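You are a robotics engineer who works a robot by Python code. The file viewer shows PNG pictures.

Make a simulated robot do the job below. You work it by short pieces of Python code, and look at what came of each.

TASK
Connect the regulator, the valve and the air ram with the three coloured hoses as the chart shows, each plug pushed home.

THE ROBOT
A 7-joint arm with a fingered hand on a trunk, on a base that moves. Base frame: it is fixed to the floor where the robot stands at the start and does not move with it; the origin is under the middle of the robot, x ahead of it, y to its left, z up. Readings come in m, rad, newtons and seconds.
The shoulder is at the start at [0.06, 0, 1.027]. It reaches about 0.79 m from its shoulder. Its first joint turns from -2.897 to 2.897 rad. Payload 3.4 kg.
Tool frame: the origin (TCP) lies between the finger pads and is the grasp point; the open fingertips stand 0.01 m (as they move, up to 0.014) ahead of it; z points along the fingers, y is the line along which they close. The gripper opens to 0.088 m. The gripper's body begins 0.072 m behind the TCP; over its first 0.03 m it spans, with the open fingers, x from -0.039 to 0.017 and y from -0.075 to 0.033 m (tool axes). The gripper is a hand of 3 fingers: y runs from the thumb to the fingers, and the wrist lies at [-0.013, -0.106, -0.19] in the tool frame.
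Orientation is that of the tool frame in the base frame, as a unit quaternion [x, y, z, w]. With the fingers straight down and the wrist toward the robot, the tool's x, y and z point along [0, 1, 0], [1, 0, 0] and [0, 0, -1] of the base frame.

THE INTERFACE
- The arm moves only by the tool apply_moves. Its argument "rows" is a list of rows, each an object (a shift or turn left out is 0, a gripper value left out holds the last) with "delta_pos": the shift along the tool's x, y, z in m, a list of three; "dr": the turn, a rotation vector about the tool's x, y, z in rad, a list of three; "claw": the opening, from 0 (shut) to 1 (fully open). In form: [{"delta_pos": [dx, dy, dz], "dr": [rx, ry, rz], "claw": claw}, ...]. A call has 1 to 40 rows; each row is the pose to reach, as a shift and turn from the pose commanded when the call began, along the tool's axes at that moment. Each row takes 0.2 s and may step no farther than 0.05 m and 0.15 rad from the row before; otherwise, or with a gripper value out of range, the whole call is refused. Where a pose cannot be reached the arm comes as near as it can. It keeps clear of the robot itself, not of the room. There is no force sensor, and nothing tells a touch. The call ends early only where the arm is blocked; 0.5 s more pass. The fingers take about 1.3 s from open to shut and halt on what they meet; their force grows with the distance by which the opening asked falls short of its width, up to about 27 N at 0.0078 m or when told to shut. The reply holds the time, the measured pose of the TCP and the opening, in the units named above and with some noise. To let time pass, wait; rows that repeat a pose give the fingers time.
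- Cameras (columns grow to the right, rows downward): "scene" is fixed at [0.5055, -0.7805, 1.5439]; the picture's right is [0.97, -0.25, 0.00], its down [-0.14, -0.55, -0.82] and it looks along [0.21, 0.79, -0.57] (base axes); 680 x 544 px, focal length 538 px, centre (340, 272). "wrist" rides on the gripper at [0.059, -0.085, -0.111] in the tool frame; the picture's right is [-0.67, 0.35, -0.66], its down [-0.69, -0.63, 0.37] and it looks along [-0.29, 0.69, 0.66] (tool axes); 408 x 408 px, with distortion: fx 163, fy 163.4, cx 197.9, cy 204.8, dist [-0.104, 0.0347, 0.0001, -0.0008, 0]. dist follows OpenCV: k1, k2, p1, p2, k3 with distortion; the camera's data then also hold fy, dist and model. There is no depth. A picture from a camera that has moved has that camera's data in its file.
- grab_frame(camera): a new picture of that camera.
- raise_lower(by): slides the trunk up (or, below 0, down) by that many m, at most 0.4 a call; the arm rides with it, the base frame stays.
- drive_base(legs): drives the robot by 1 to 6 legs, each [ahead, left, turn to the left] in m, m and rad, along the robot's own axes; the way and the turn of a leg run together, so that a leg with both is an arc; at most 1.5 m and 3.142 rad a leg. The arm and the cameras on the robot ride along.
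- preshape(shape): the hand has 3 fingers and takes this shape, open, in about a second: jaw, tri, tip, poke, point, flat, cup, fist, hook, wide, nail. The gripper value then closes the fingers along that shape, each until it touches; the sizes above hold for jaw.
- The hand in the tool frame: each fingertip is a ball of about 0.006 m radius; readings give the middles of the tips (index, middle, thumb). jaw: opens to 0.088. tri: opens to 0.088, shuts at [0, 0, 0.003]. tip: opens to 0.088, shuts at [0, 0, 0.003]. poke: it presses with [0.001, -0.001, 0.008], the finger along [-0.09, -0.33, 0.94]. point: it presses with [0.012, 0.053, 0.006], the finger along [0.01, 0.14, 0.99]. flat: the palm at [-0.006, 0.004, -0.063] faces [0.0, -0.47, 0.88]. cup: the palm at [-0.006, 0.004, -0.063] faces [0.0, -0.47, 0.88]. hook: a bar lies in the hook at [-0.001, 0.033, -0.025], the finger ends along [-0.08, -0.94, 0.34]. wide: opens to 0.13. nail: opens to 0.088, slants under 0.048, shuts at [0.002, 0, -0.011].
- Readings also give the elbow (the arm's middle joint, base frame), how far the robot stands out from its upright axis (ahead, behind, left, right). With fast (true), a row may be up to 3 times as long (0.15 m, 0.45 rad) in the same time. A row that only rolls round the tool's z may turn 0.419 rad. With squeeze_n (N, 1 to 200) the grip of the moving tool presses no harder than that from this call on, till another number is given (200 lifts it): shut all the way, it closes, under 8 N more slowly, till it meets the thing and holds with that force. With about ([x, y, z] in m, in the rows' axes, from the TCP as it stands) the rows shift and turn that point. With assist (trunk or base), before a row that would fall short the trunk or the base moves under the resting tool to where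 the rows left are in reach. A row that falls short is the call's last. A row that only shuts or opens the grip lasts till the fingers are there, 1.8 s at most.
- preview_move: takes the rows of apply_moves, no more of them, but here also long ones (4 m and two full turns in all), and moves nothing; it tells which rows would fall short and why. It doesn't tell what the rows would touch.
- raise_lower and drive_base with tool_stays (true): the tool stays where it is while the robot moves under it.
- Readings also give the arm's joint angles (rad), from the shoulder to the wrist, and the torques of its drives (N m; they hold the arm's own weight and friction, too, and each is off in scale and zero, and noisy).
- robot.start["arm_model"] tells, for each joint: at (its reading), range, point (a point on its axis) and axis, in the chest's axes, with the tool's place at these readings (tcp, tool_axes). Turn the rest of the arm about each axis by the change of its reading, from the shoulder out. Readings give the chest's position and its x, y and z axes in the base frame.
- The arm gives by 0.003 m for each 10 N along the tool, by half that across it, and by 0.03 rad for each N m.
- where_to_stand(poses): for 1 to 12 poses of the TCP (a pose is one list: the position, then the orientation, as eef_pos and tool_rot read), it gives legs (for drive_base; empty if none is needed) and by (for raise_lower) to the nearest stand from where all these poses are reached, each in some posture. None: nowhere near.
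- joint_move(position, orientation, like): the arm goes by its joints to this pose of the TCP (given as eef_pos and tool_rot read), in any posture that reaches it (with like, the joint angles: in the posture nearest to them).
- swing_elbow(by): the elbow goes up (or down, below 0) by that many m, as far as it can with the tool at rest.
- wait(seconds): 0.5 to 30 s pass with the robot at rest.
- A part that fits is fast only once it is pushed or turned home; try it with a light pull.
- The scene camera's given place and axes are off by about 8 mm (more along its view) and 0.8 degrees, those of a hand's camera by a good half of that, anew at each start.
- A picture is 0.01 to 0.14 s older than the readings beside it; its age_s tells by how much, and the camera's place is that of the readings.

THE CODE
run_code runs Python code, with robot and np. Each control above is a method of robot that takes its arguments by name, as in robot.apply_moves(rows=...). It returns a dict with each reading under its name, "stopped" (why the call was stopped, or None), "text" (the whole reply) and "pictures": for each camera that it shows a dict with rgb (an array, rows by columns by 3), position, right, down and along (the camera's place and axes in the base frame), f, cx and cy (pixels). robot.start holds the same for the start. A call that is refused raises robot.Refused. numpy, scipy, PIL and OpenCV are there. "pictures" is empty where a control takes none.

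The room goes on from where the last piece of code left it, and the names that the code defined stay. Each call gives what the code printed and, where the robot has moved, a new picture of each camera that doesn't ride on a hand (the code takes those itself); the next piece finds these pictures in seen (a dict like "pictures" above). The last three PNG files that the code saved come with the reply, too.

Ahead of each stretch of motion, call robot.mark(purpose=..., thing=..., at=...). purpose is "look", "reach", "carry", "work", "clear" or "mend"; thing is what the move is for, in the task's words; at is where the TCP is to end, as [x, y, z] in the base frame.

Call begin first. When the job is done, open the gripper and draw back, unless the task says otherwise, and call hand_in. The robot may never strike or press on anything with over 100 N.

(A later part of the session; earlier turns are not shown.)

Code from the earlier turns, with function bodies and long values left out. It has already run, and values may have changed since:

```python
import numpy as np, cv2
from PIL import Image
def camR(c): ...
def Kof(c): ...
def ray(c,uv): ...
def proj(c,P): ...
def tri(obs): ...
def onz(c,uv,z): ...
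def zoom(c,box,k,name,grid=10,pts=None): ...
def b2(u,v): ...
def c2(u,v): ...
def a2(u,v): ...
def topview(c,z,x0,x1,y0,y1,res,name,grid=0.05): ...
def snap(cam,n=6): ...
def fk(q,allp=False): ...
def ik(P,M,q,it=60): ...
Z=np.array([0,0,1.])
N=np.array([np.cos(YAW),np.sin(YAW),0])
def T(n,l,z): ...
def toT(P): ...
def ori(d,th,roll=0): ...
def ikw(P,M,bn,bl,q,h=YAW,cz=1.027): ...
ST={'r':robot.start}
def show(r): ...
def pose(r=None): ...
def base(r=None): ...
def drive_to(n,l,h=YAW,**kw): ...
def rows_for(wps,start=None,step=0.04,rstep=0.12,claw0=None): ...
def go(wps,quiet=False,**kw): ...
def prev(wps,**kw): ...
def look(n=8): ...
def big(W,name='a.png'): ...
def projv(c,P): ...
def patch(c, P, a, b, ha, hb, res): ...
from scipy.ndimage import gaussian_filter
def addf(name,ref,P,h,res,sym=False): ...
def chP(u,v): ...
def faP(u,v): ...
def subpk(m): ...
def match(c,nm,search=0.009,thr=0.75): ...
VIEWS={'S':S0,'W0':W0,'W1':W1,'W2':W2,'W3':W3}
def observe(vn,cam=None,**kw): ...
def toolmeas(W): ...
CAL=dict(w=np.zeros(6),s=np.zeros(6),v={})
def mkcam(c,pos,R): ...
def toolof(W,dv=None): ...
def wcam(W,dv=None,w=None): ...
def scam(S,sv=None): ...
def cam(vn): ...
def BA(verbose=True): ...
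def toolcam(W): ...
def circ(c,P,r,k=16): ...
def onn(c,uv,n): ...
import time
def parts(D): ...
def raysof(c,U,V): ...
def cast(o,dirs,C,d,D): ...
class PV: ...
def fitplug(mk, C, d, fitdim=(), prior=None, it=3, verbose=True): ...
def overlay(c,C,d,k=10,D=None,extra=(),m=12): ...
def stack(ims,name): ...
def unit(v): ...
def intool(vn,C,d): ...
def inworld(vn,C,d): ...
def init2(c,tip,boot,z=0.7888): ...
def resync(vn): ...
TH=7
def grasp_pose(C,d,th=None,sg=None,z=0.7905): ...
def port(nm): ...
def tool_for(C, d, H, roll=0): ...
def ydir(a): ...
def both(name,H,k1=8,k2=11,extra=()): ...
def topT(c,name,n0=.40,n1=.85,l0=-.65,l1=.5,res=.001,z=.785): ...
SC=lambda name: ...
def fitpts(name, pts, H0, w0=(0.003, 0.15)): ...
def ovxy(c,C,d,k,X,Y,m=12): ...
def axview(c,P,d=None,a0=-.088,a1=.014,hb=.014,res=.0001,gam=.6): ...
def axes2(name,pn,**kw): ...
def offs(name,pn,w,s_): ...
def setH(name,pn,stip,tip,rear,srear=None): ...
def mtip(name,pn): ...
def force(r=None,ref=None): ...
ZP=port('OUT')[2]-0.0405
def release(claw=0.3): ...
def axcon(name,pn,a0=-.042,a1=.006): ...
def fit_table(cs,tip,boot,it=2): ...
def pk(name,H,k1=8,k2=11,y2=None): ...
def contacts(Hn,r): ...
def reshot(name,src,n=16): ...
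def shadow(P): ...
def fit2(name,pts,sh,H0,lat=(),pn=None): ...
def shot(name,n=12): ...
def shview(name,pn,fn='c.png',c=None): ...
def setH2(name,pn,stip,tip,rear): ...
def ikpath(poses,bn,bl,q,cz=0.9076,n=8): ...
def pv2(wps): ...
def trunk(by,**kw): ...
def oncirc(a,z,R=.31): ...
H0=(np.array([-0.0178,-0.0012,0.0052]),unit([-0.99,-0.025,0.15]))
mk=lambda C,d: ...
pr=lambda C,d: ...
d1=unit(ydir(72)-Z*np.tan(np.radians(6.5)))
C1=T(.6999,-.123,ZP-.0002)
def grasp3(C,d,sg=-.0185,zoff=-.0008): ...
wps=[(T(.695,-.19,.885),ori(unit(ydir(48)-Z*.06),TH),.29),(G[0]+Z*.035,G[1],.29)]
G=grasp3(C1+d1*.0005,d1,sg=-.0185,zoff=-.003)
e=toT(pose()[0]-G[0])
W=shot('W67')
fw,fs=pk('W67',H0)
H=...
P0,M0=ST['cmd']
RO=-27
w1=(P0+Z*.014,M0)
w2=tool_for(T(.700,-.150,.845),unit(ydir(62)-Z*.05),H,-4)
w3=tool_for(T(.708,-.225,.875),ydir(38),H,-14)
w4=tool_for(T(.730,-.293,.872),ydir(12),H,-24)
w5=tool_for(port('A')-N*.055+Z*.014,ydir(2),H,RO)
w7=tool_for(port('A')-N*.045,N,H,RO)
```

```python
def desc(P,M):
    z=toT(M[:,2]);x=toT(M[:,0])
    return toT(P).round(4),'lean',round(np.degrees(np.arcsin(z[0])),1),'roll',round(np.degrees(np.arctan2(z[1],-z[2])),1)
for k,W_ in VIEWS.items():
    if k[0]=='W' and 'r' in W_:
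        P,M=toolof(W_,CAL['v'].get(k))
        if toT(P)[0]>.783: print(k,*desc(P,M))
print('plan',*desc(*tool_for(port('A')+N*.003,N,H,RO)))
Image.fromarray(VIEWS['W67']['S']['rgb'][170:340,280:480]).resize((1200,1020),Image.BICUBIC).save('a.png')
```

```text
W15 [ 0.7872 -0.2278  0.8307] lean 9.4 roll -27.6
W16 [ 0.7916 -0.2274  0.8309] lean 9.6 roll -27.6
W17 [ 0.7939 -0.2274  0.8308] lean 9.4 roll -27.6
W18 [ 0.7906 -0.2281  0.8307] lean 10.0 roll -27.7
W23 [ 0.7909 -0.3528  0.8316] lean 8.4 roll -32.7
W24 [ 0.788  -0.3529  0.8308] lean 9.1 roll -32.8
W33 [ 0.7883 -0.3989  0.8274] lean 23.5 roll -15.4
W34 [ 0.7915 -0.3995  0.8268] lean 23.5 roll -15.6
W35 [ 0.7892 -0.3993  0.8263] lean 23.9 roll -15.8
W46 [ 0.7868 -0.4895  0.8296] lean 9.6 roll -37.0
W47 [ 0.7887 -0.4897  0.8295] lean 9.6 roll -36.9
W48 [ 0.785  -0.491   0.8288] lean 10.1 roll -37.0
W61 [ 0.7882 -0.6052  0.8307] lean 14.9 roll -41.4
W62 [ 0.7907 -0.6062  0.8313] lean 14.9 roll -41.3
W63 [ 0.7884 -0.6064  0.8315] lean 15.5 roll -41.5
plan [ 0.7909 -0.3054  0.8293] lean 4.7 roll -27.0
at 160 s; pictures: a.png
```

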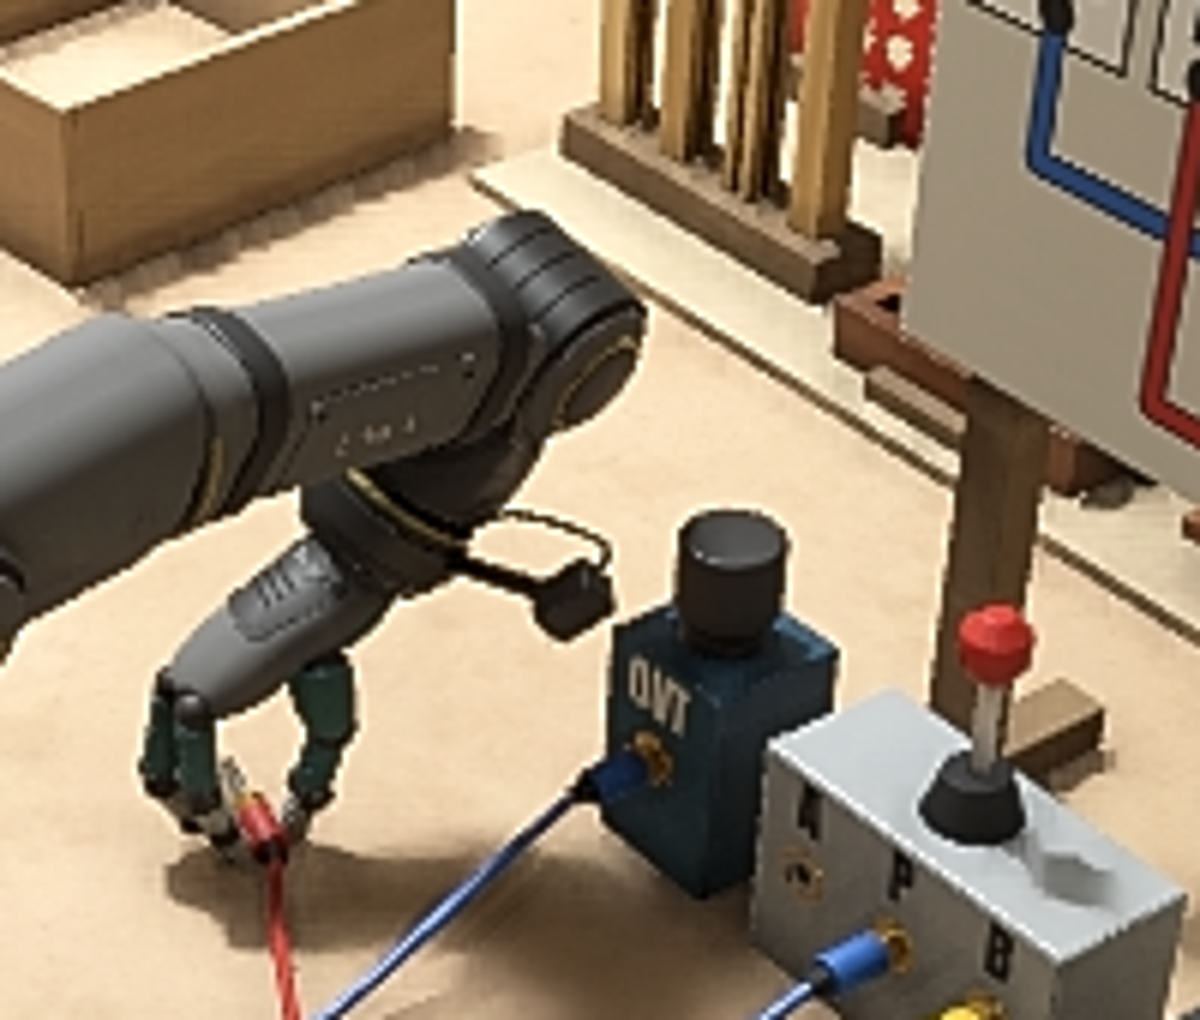

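```python
RO=-23
Hc=(np.array([-0.0182,-0.003,0.003]),unit([-0.995,-0.005,0.10]))
w2=tool_for(T(.700,-.150,.845),unit(ydir(62)-Z*.05),Hc,-4)
w3=tool_for(T(.708,-.225,.875),ydir(38),Hc,-12)
w4=tool_for(T(.730,-.293,.872),ydir(12),Hc,-20)
w5=tool_for(port('A')-N*.056+Z*.014,ydir(2),Hc,RO)
w7=tool_for(port('A')-N*.046,N,Hc,RO)
robot.mark(purpose='carry',thing='last red hose plug to A',at=[float(v) for v in w7[0]])
go([w1,w2,w3,w4,w5,w7],step=.03)
W=shot('W68')
axes2('W68','A')
axcon('W68','A',a0=-.046,a1=.004)
shview('W68','A')
```

```text
t 163.8 stop None TCP(T) [ 0.744  -0.3069  0.8291] gap 0.0077 q [ 0.29  0.82  0.21  1.2   0.12  1.09 -1.82] base [0.2536, -0.1681, 0.38]
  err(T) mm [ 2.2744 -0.9212 -1.3871] rot [-0.0027 -0.0018 -0.0027] rows 14
 still moving 78
 still moving 42
 still moving 154
 still moving 60
W68 3 ['A', 'lA', 'lP']
 off mm [ 1.8531 -0.5645 -1.8422] rot [-0.0013 -0.0014 -0.0001] tips [[0.0055, 0.007, 0.0021], [-0.0088, 0.0099, 0.0024], [-0.0011, -0.0137, 0.0023]] tq [-0.14, -10.91, 1.06, -4.47, 0.24, 0.09, 0.06]
w down [0.     0.9601 0.2795] s down [ 0.     -0.7637 -0.6456]
at 168 s; pictures: scene, a.png, b.png, c.png
```

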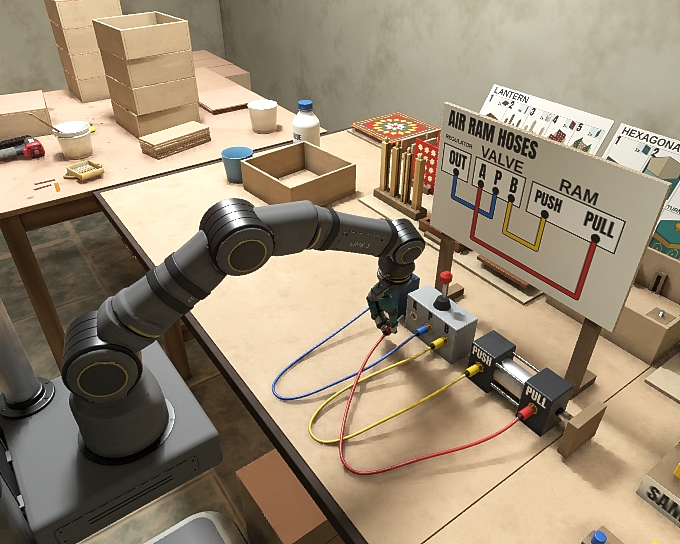

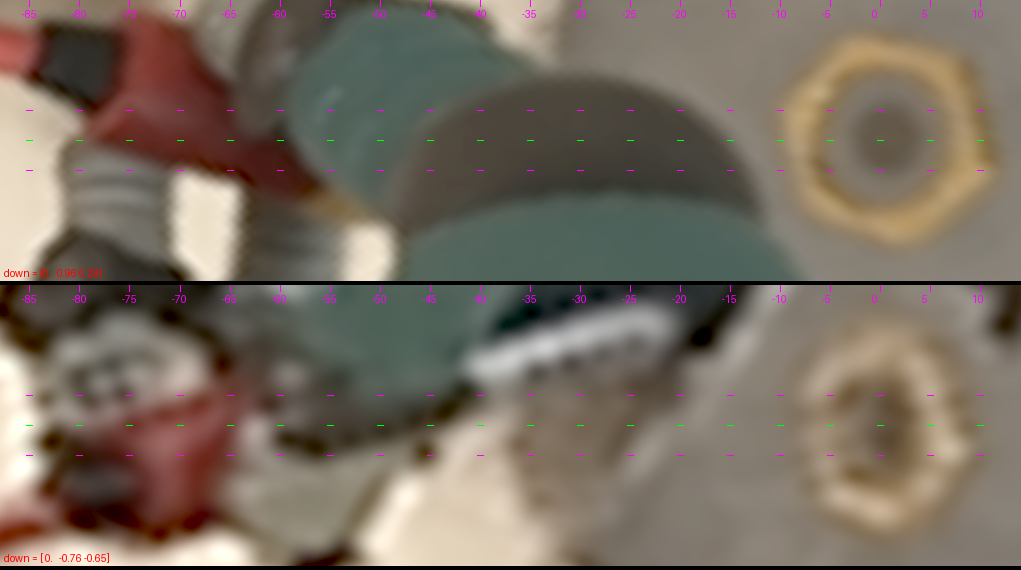

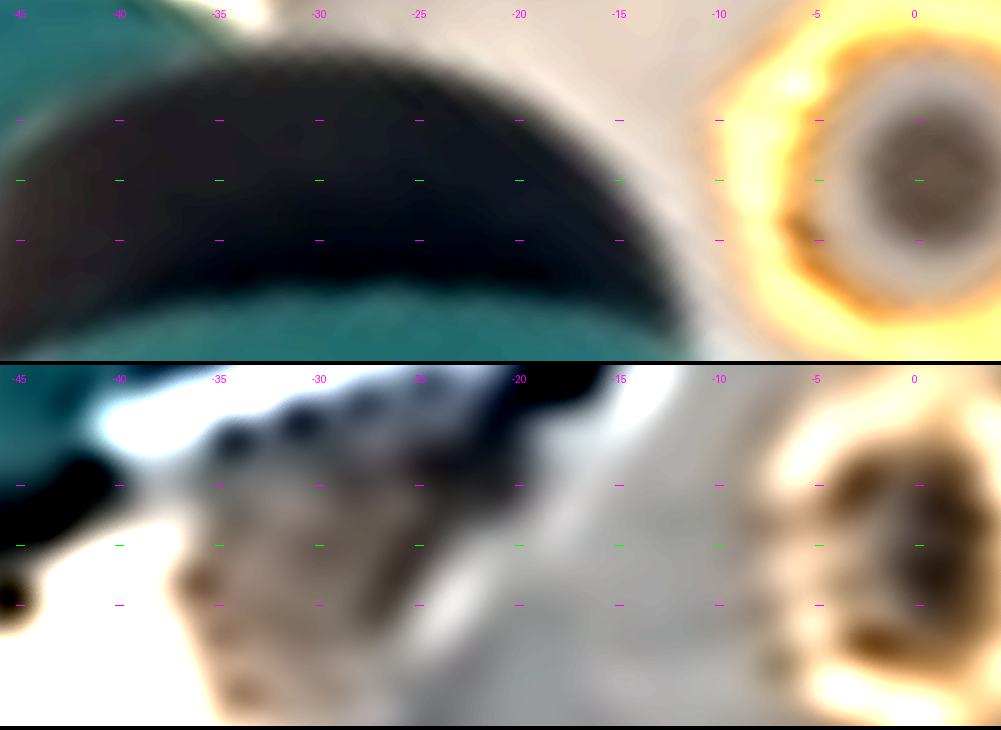

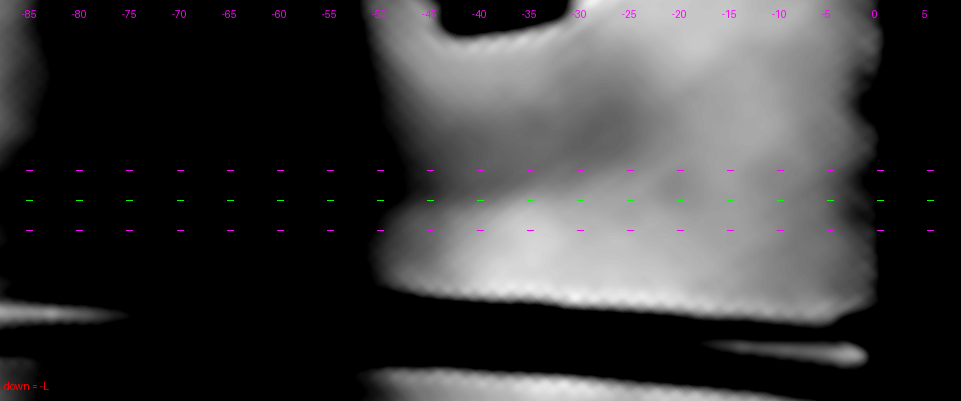

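```python
W=shot('W69')
both('W69',Hc)
Image.fromarray(W['rgb']).resize((1020,1020),Image.BICUBIC).save('a.png')
axes2_=axview(cam('W69'),port('A'))
Image.fromarray(VIEWS['W69']['S']['rgb'][270:380,340:470]).resize((1170,990),Image.BICUBIC).save('c.png')
```

```text
W69 3 ['A', 'lA', 'lP']
 off mm [ 1.8469 -0.5842 -1.8285] rot [-0.0013 -0.0013 -0.0001] tips [[0.0055, 0.007, 0.0021], [-0.0088, 0.0099, 0.0024], [-0.0011, -0.0137, 0.0023]] tq [-0.14, -10.91, 1.06, -4.47, 0.24, 0.09, 0.06]
at 168 s; pictures: b.png, a.png, c.png
```

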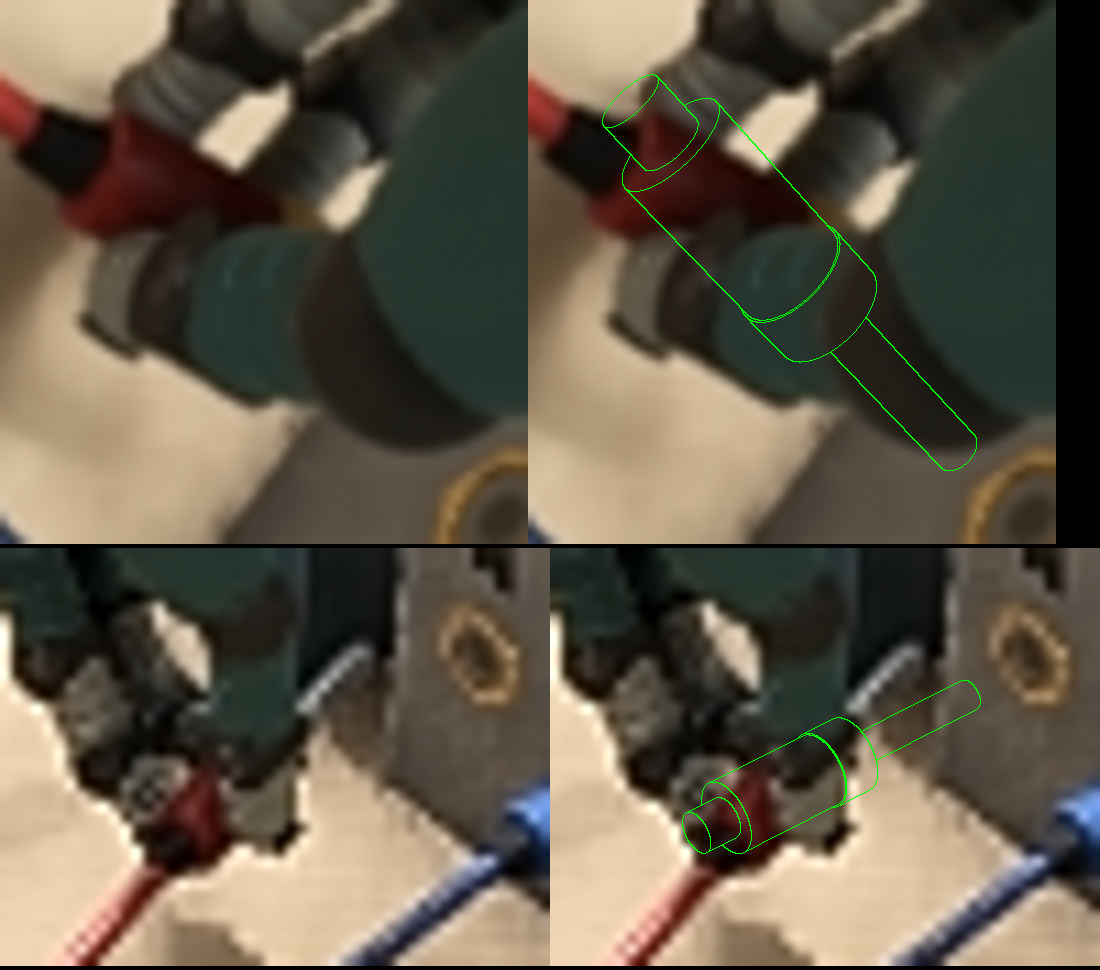

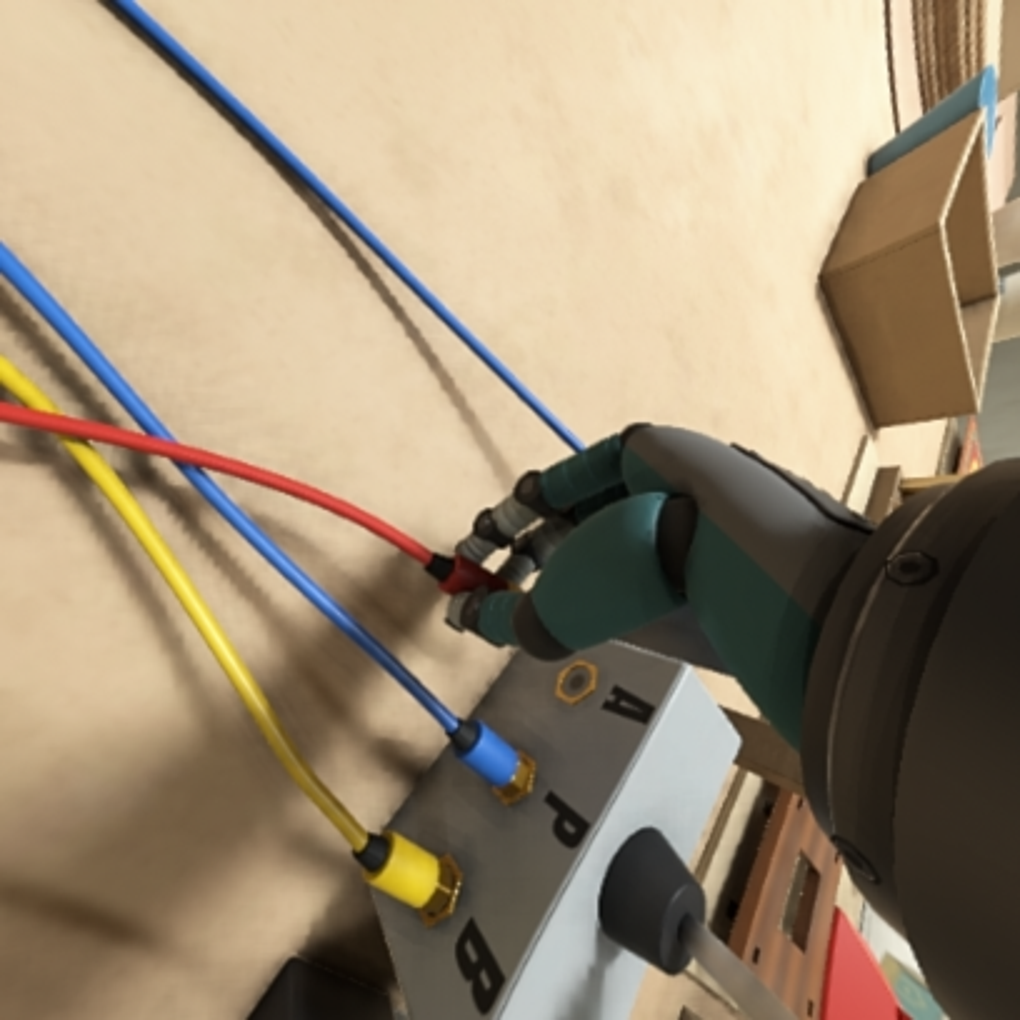

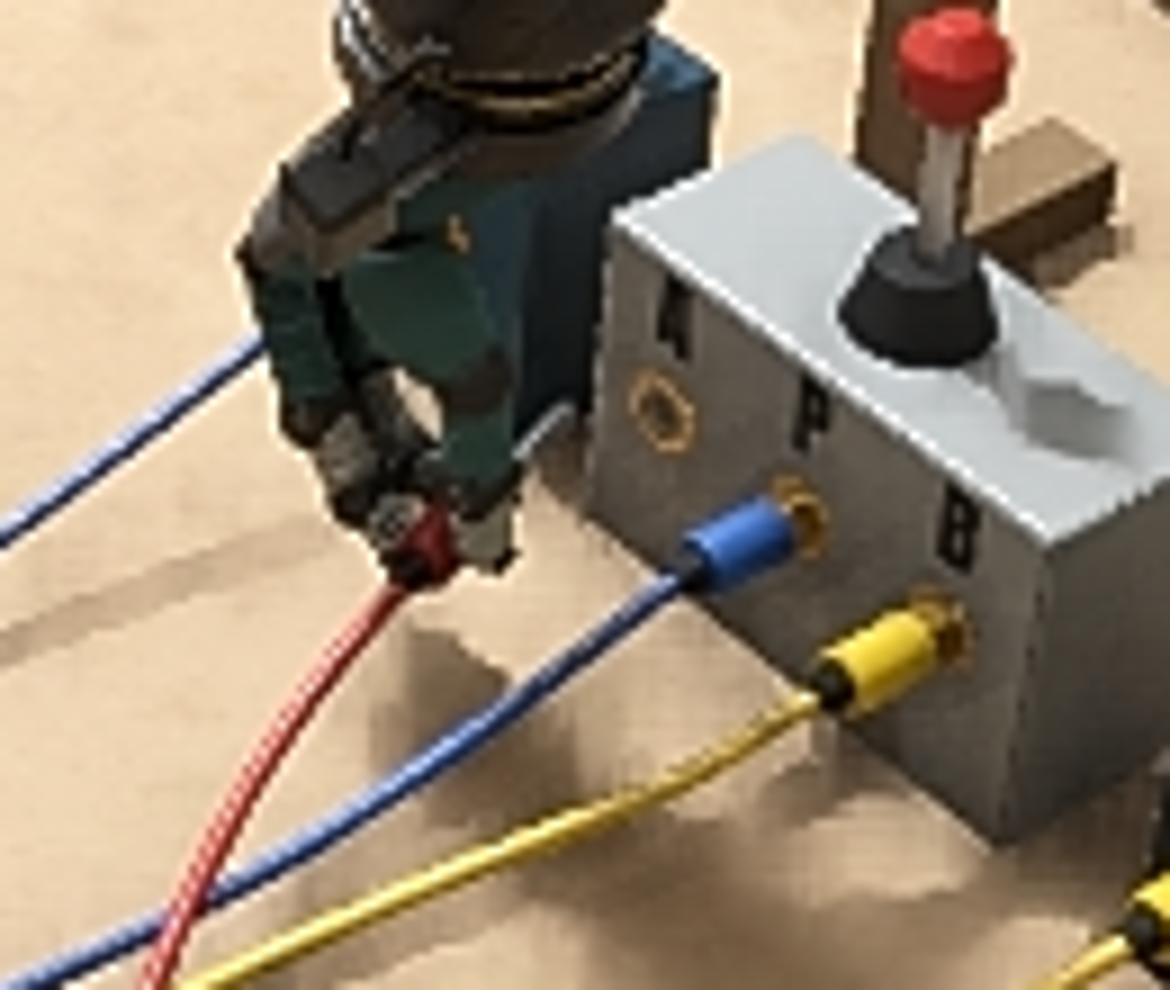

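```python
fw,fs=pk('W69',Hc)
pA=port('A');l0=shadow(pA)[1]
pts=[('w',-.037,fw(31,131),.6),('w',-.030,fw(88,160),.6),('s',.029,fs(366,660),1.0),('s',.012,fs(316,706),1.2),('s',-.030,fs(186,832),.8)]
Hn=fit2('W69',pts,[(.029,(pA@N-.022,l0+.0082),(.003,.0012))],Hc)
print(Hn);contacts(Hn,VIEWS['W69']['r'])
Cw,dw=inworld('W69',*Hn);print(toT(Cw+dw*.029-pA)*1000,toT(dw))
both('W69',Hn,k1=8,k2=14)
shview('W69','A')
a,_=axview(cam('W69'),Cw+dw*.029,dw,a0=-.075,a1=.025);b,_=axview(SC('W69'),Cw+dw*.029,dw,a0=-.075,a1=.025);stack([a,b],'a.png')
```

```text
res [ 0.6  0.1 -0.1  0.2 -0.5  0.2 -0.5  0.5 -0.6  0.9  0.2 -0.3  1.   0.2 -0.7  0.6 -0.4]
(array([-0.0134, -0.0022, -0.0007]), array([-0.9731,  0.2231, -0.0581]))
s -16.5 dist 13.3 angle(+ = tip beyond the axis) 8
s -2.0 dist 13.2 angle(+ = tip beyond the axis) 14
s -14.7 dist 8.8 angle(+ = tip beyond the axis) 15
[-21.4124   9.2698   2.4787] [0.9612 0.2703 0.0547]
at 168 s; pictures: b.png, c.png, a.png
```

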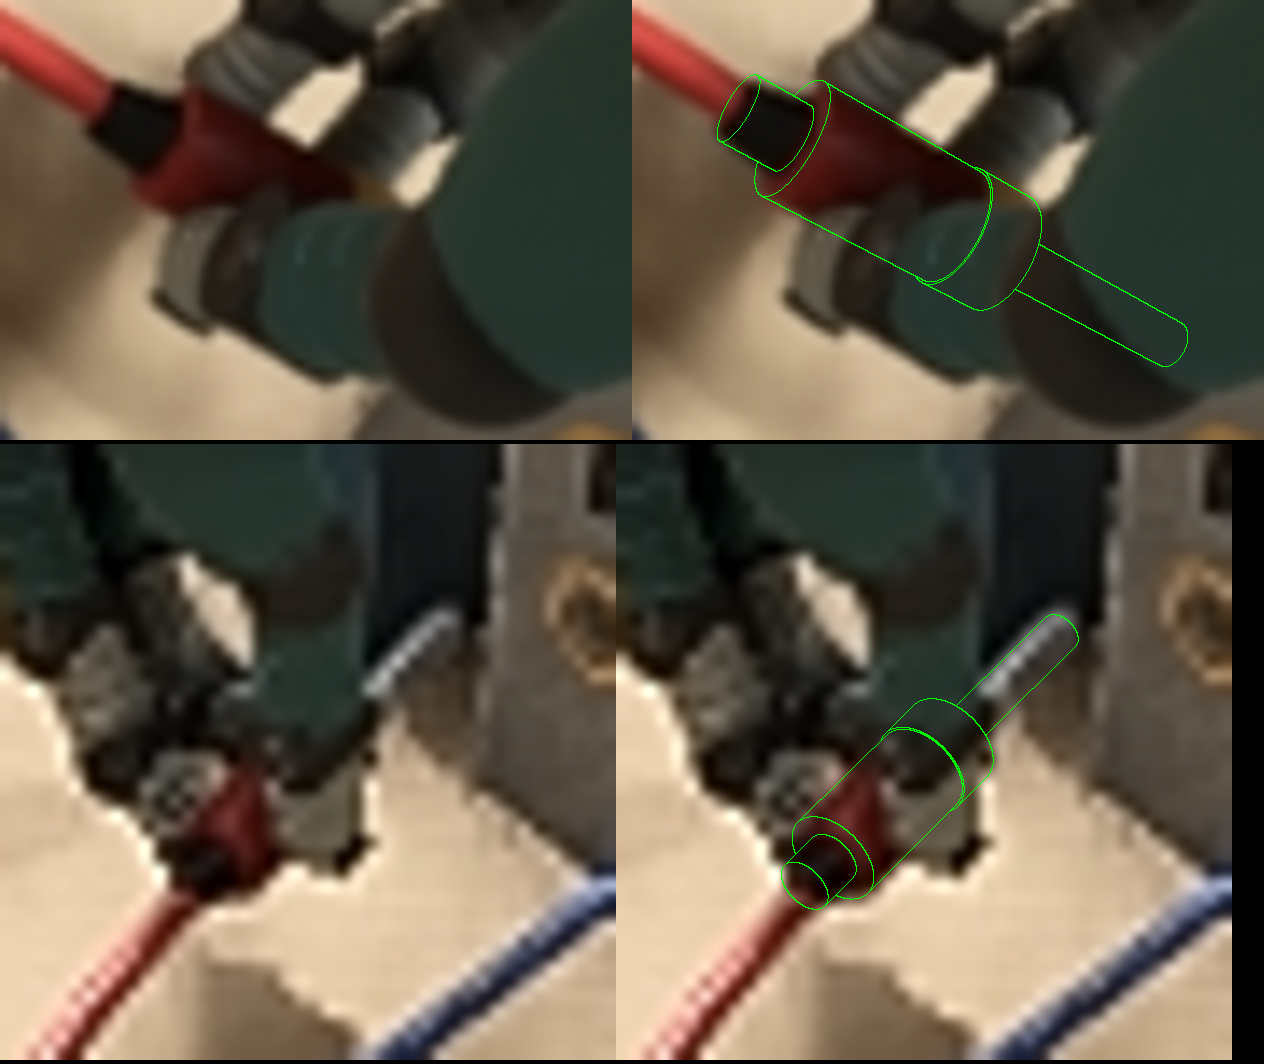

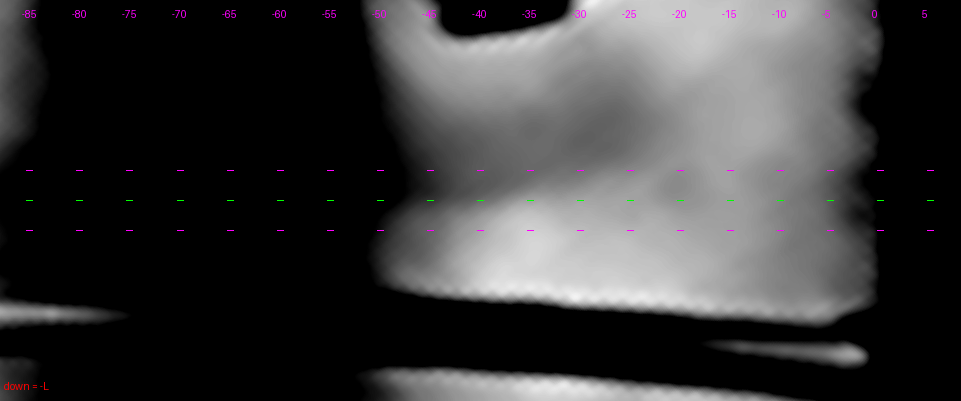

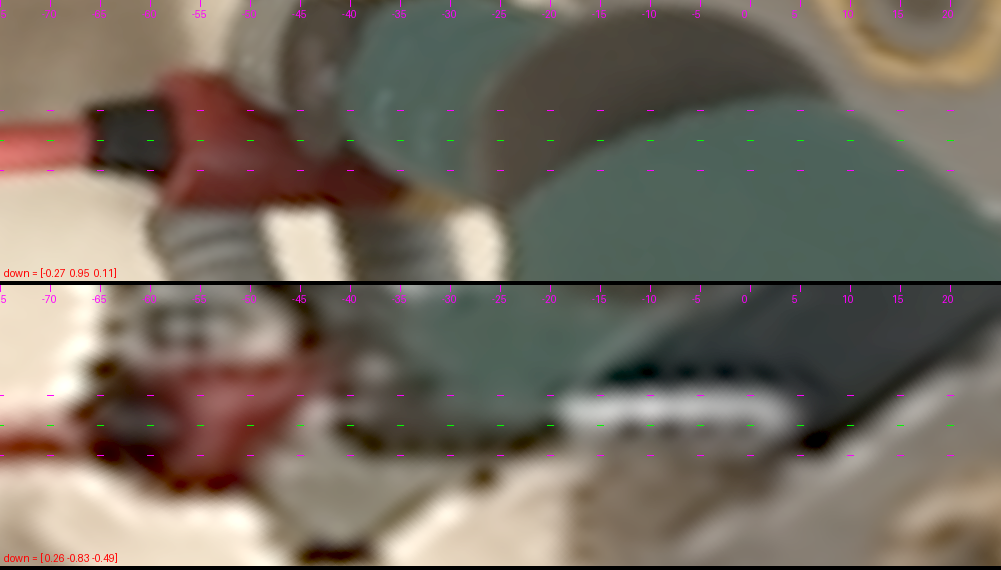

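```python
rs=[robot.grab_frame(camera='wrist') for _ in range(6)]
print(rs[0].keys())
for r in rs: print(r.get('clock'),r.get('fingertips'),r.get('finger_gap'),r.get('eef_pos'))
if 'fingertips' in rs[0]: contacts(Hn,rs[-1])
def crop(n): return np.array(Image.fromarray(VIEWS[n]['rgb'][190:275,155:245]).resize((540,510),Image.BICUBIC))
g=lambda a:(255*(a/255.)**.6).astype('u1')
Image.fromarray(np.vstack([np.hstack([g(crop('W67')),g(crop('W68'))]),np.hstack([g(crop('W69')),g(crop('W59'))])])).save('a.png')
```

```text
dict_keys(['stopped', 'text', 'taken', 'pictures'])
None None None None
None None None None
None None None None
None None None None
None None None None
None None None None
at 168 s; pictures: a.png
```

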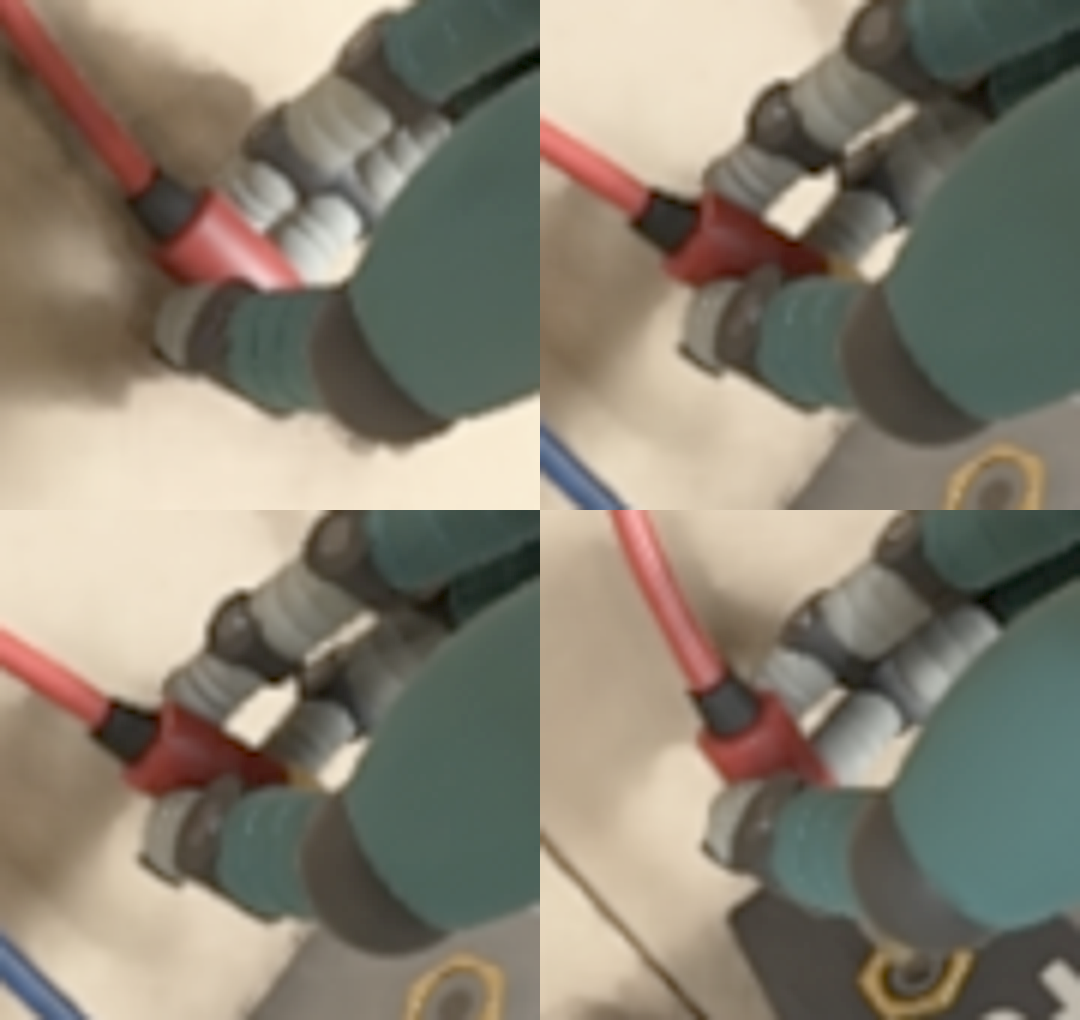

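```python
r=robot.wait(seconds=0.5);ST['r']=r
print(r['fingertips'],r['finger_gap']);contacts(Hn,r)
W=shot('W70')
print(np.abs(gaussian_filter(W['rgb'][190:290,160:240].astype(float)-VIEWS['W69']['rgb'][190:290,160:240],(1,1,0))).max())
for k in('W33','W34','W35','W30','W31','W32','W29'):
    if k in VIEWS: print(k,VIEWS[k]['r']['fingertips'])
```

```text
[[0.0034, 0.007, 0.003], [-0.0092, 0.0078, 0.0024], [0.0033, -0.0145, 0.003]] 0.0075
s -14.5 dist 13.0 angle(+ = tip beyond the axis) 13
s -2.0 dist 11.1 angle(+ = tip beyond the axis) 16
s -19.2 dist 8.7 angle(+ = tip beyond the axis) 18
 still moving 107
 still moving 90
 still moving 32
 still moving 66
W70 2 ['lA', 'lP']
 off mm [ 1.5578 -0.709  -1.6883] rot [-0.0006 -0.0009  0.0009] tips [[0.0034, 0.007, 0.003], [-0.0092, 0.0078, 0.0024], [0.0033, -0.0145, 0.003]] tq [-0.07, -11.1, 1.07, -4.35, 0.27, 0.03, 0.04]
190.12367318436748
W33 [[0.0028, 0.0081, 0.0025], [-0.0072, 0.0102, 0.0028], [0.0034, -0.0095, 0.0019]]
W34 [[0.0054, 0.0075, 0.0024], [-0.0102, 0.0114, 0.003], [0.0052, -0.0079, 0.0007]]
W35 [[0.0044, 0.0079, 0.0027], [-0.0102, 0.0114, 0.003], [0.0031, -0.0079, 0.0012]]
W30 [[0.003, 0.01, 0.0029], [-0.0096, 0.009, 0.0032], [0.0009, -0.0108, 0.0024]]
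W31 [[0.0051, 0.0091, 0.0024], [-0.0093, 0.0104, 0.0037], [-0.0012, -0.0107, 0.0018]]
W32 [[0.0051, 0.0091, 0.0024], [-0.0093, 0.0104, 0.0037], [0.0001, -0.0107, 0.0022]]
W29 [[0.003, 0.01, 0.0029], [-0.0096, 0.009, 0.0032], [0.0009, -0.0108, 0.0024]]
at 174 s; pictures: scene
```

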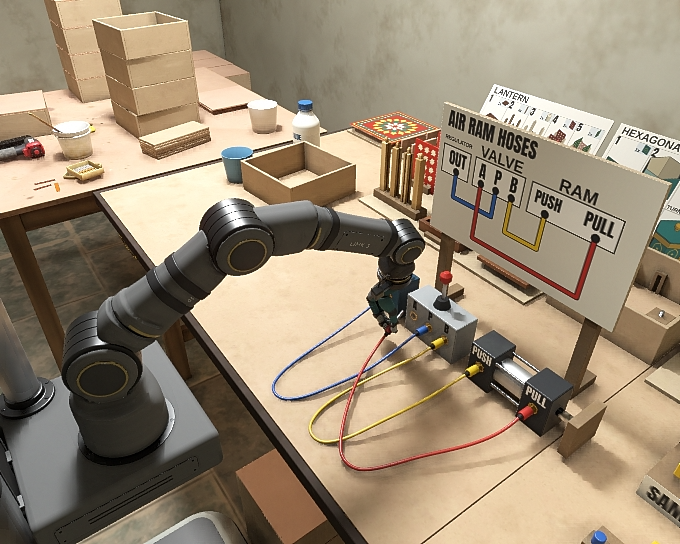

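```python
f1=robot.grab_frame(camera='wrist')['pictures']['wrist']
cr=lambda a:g(np.array(Image.fromarray(a[190:275,155:245]).resize((540,510),Image.BICUBIC)))
Image.fromarray(np.vstack([np.hstack([cr(VIEWS['W69']['rgb']),cr(VIEWS['W70']['rgb'])]),np.hstack([cr(f1['rgb']),np.array(Image.fromarray(VIEWS['W70']['S']['rgb'][295:346,370:424]).resize((540,510),Image.BICUBIC))])])).save('a.png')
```

```text
at 177 s; pictures: a.png
```

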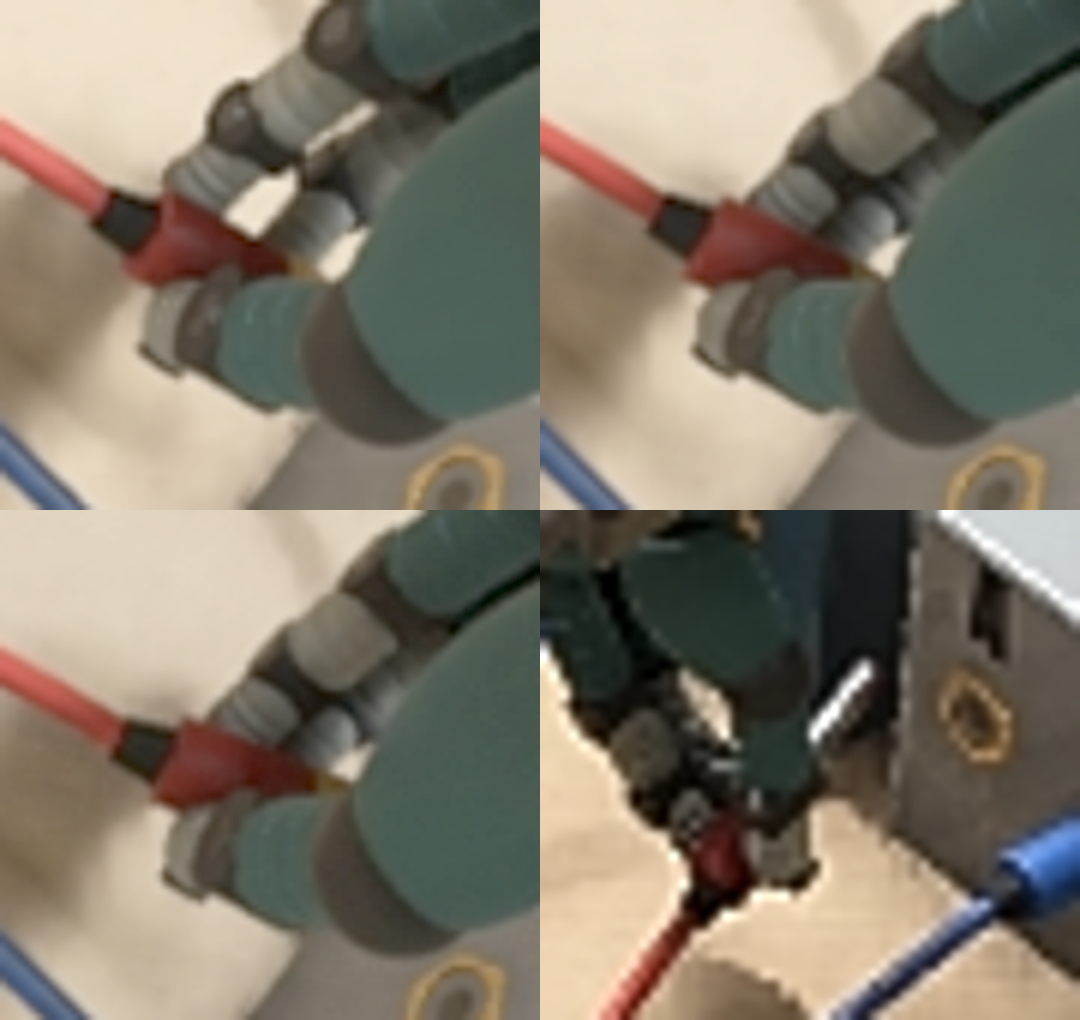

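```python
ims=[]
for i in range(3):
    a=robot.grab_frame(camera='wrist');b=robot.grab_frame(camera='scene')
    print(a['taken'] if i==0 else '',a['text'][:80])
    ims.append(np.vstack([cr(a['pictures']['wrist']['rgb']),np.array(Image.fromarray(b['pictures']['scene']['rgb'][295:346,370:424]).resize((540,510),Image.BICUBIC))]))
    if i<2: time.sleep(.4)
Image.fromarray(np.hstack(ims)).save('a.png')
```

```text
taken
 taken
 taken
at 179 s; pictures: a.png
```

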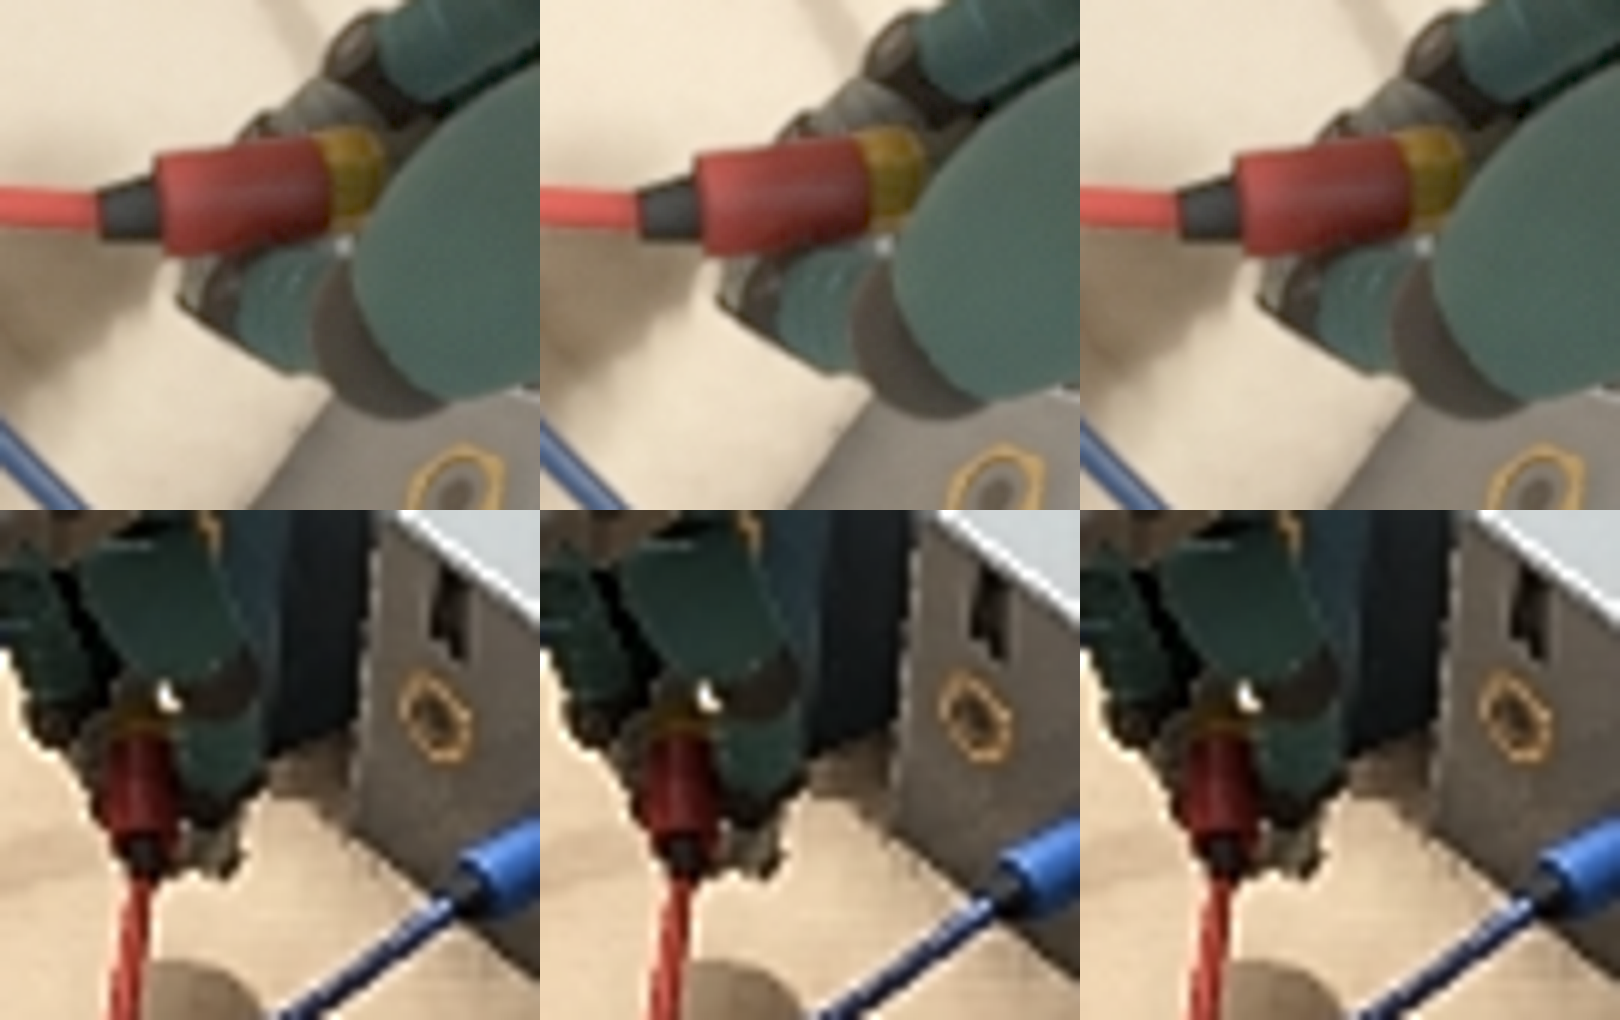

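```python
r=robot.wait(seconds=0.5);ST['r']=r
print(r['fingertips'],r['finger_gap'])
W=shot('W71')
wp=lambda X,Y:(155+X/6-.5,190+Y/6-.5);sp=lambda X,Y:(370+X/10-.5,295+(Y-510)/10-.5)
Hg=(np.array([-.006,0,-.022]),unit([-.7,.3,-.6]))
Hl=fitpts('W71',[('w',-.037,wp(100,210),.6),('w',-.030,wp(162,205),.6),('w',-.007,wp(316,185),1.),('s',-.030,sp(141,832),.8),('s',-.007,sp(137,738),.8)],Hg,w0=(.02,1.))
print(Hl);Cw,dw=inworld('W71',*Hl);print(toT(Cw),toT(dw));contacts(Hl,r)
both('W71',Hl)
topT(SC('W71'),'c.png',n0=.40,n1=.90,l0=-.70,l1=.0,res=.0007)
Image.fromarray(W['rgb']).resize((1020,1020),Image.BICUBIC).save('a.png')
```

```text
[[0.004, 0.0011, 0.0029], [-0.0077, 0.0035, 0.0019], [0.0005, -0.0064, 0.0009]] 0.0017
 still moving 109
W71 3 ['A', 'lA', 'lP']
 off mm [ 1.7485 -0.706  -1.7498] rot [-0.0005 -0.0013  0.0006] tips [[0.004, 0.0011, 0.0029], [-0.0077, 0.0035, 0.0019], [0.0005, -0.0064, 0.0009]] tq [-0.05, -11.16, 0.91, -4.32, 0.22, 0.06, 0.01]
res [ 0.8  0.2 -1.2 -0.2  0.8 -0.1 -0.2 -0.5  0.5  0.8  0.4  0.1 -0.3  0.4  0.3]
(array([ 0.0027,  0.0013, -0.0279]), array([-0.682 ,  0.6585, -0.3181]))
[ 0.7379 -0.2947  0.8535] [0.6429 0.7599 0.0961]
s -10.8 dist 28.9 angle(+ = tip beyond the axis) 76
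s -1.0 dist 31.7 angle(+ = tip beyond the axis) 85
s -12.7 dist 27.1 angle(+ = tip beyond the axis) 88
at 180 s; pictures: scene, b.png, c.png, a.png
```

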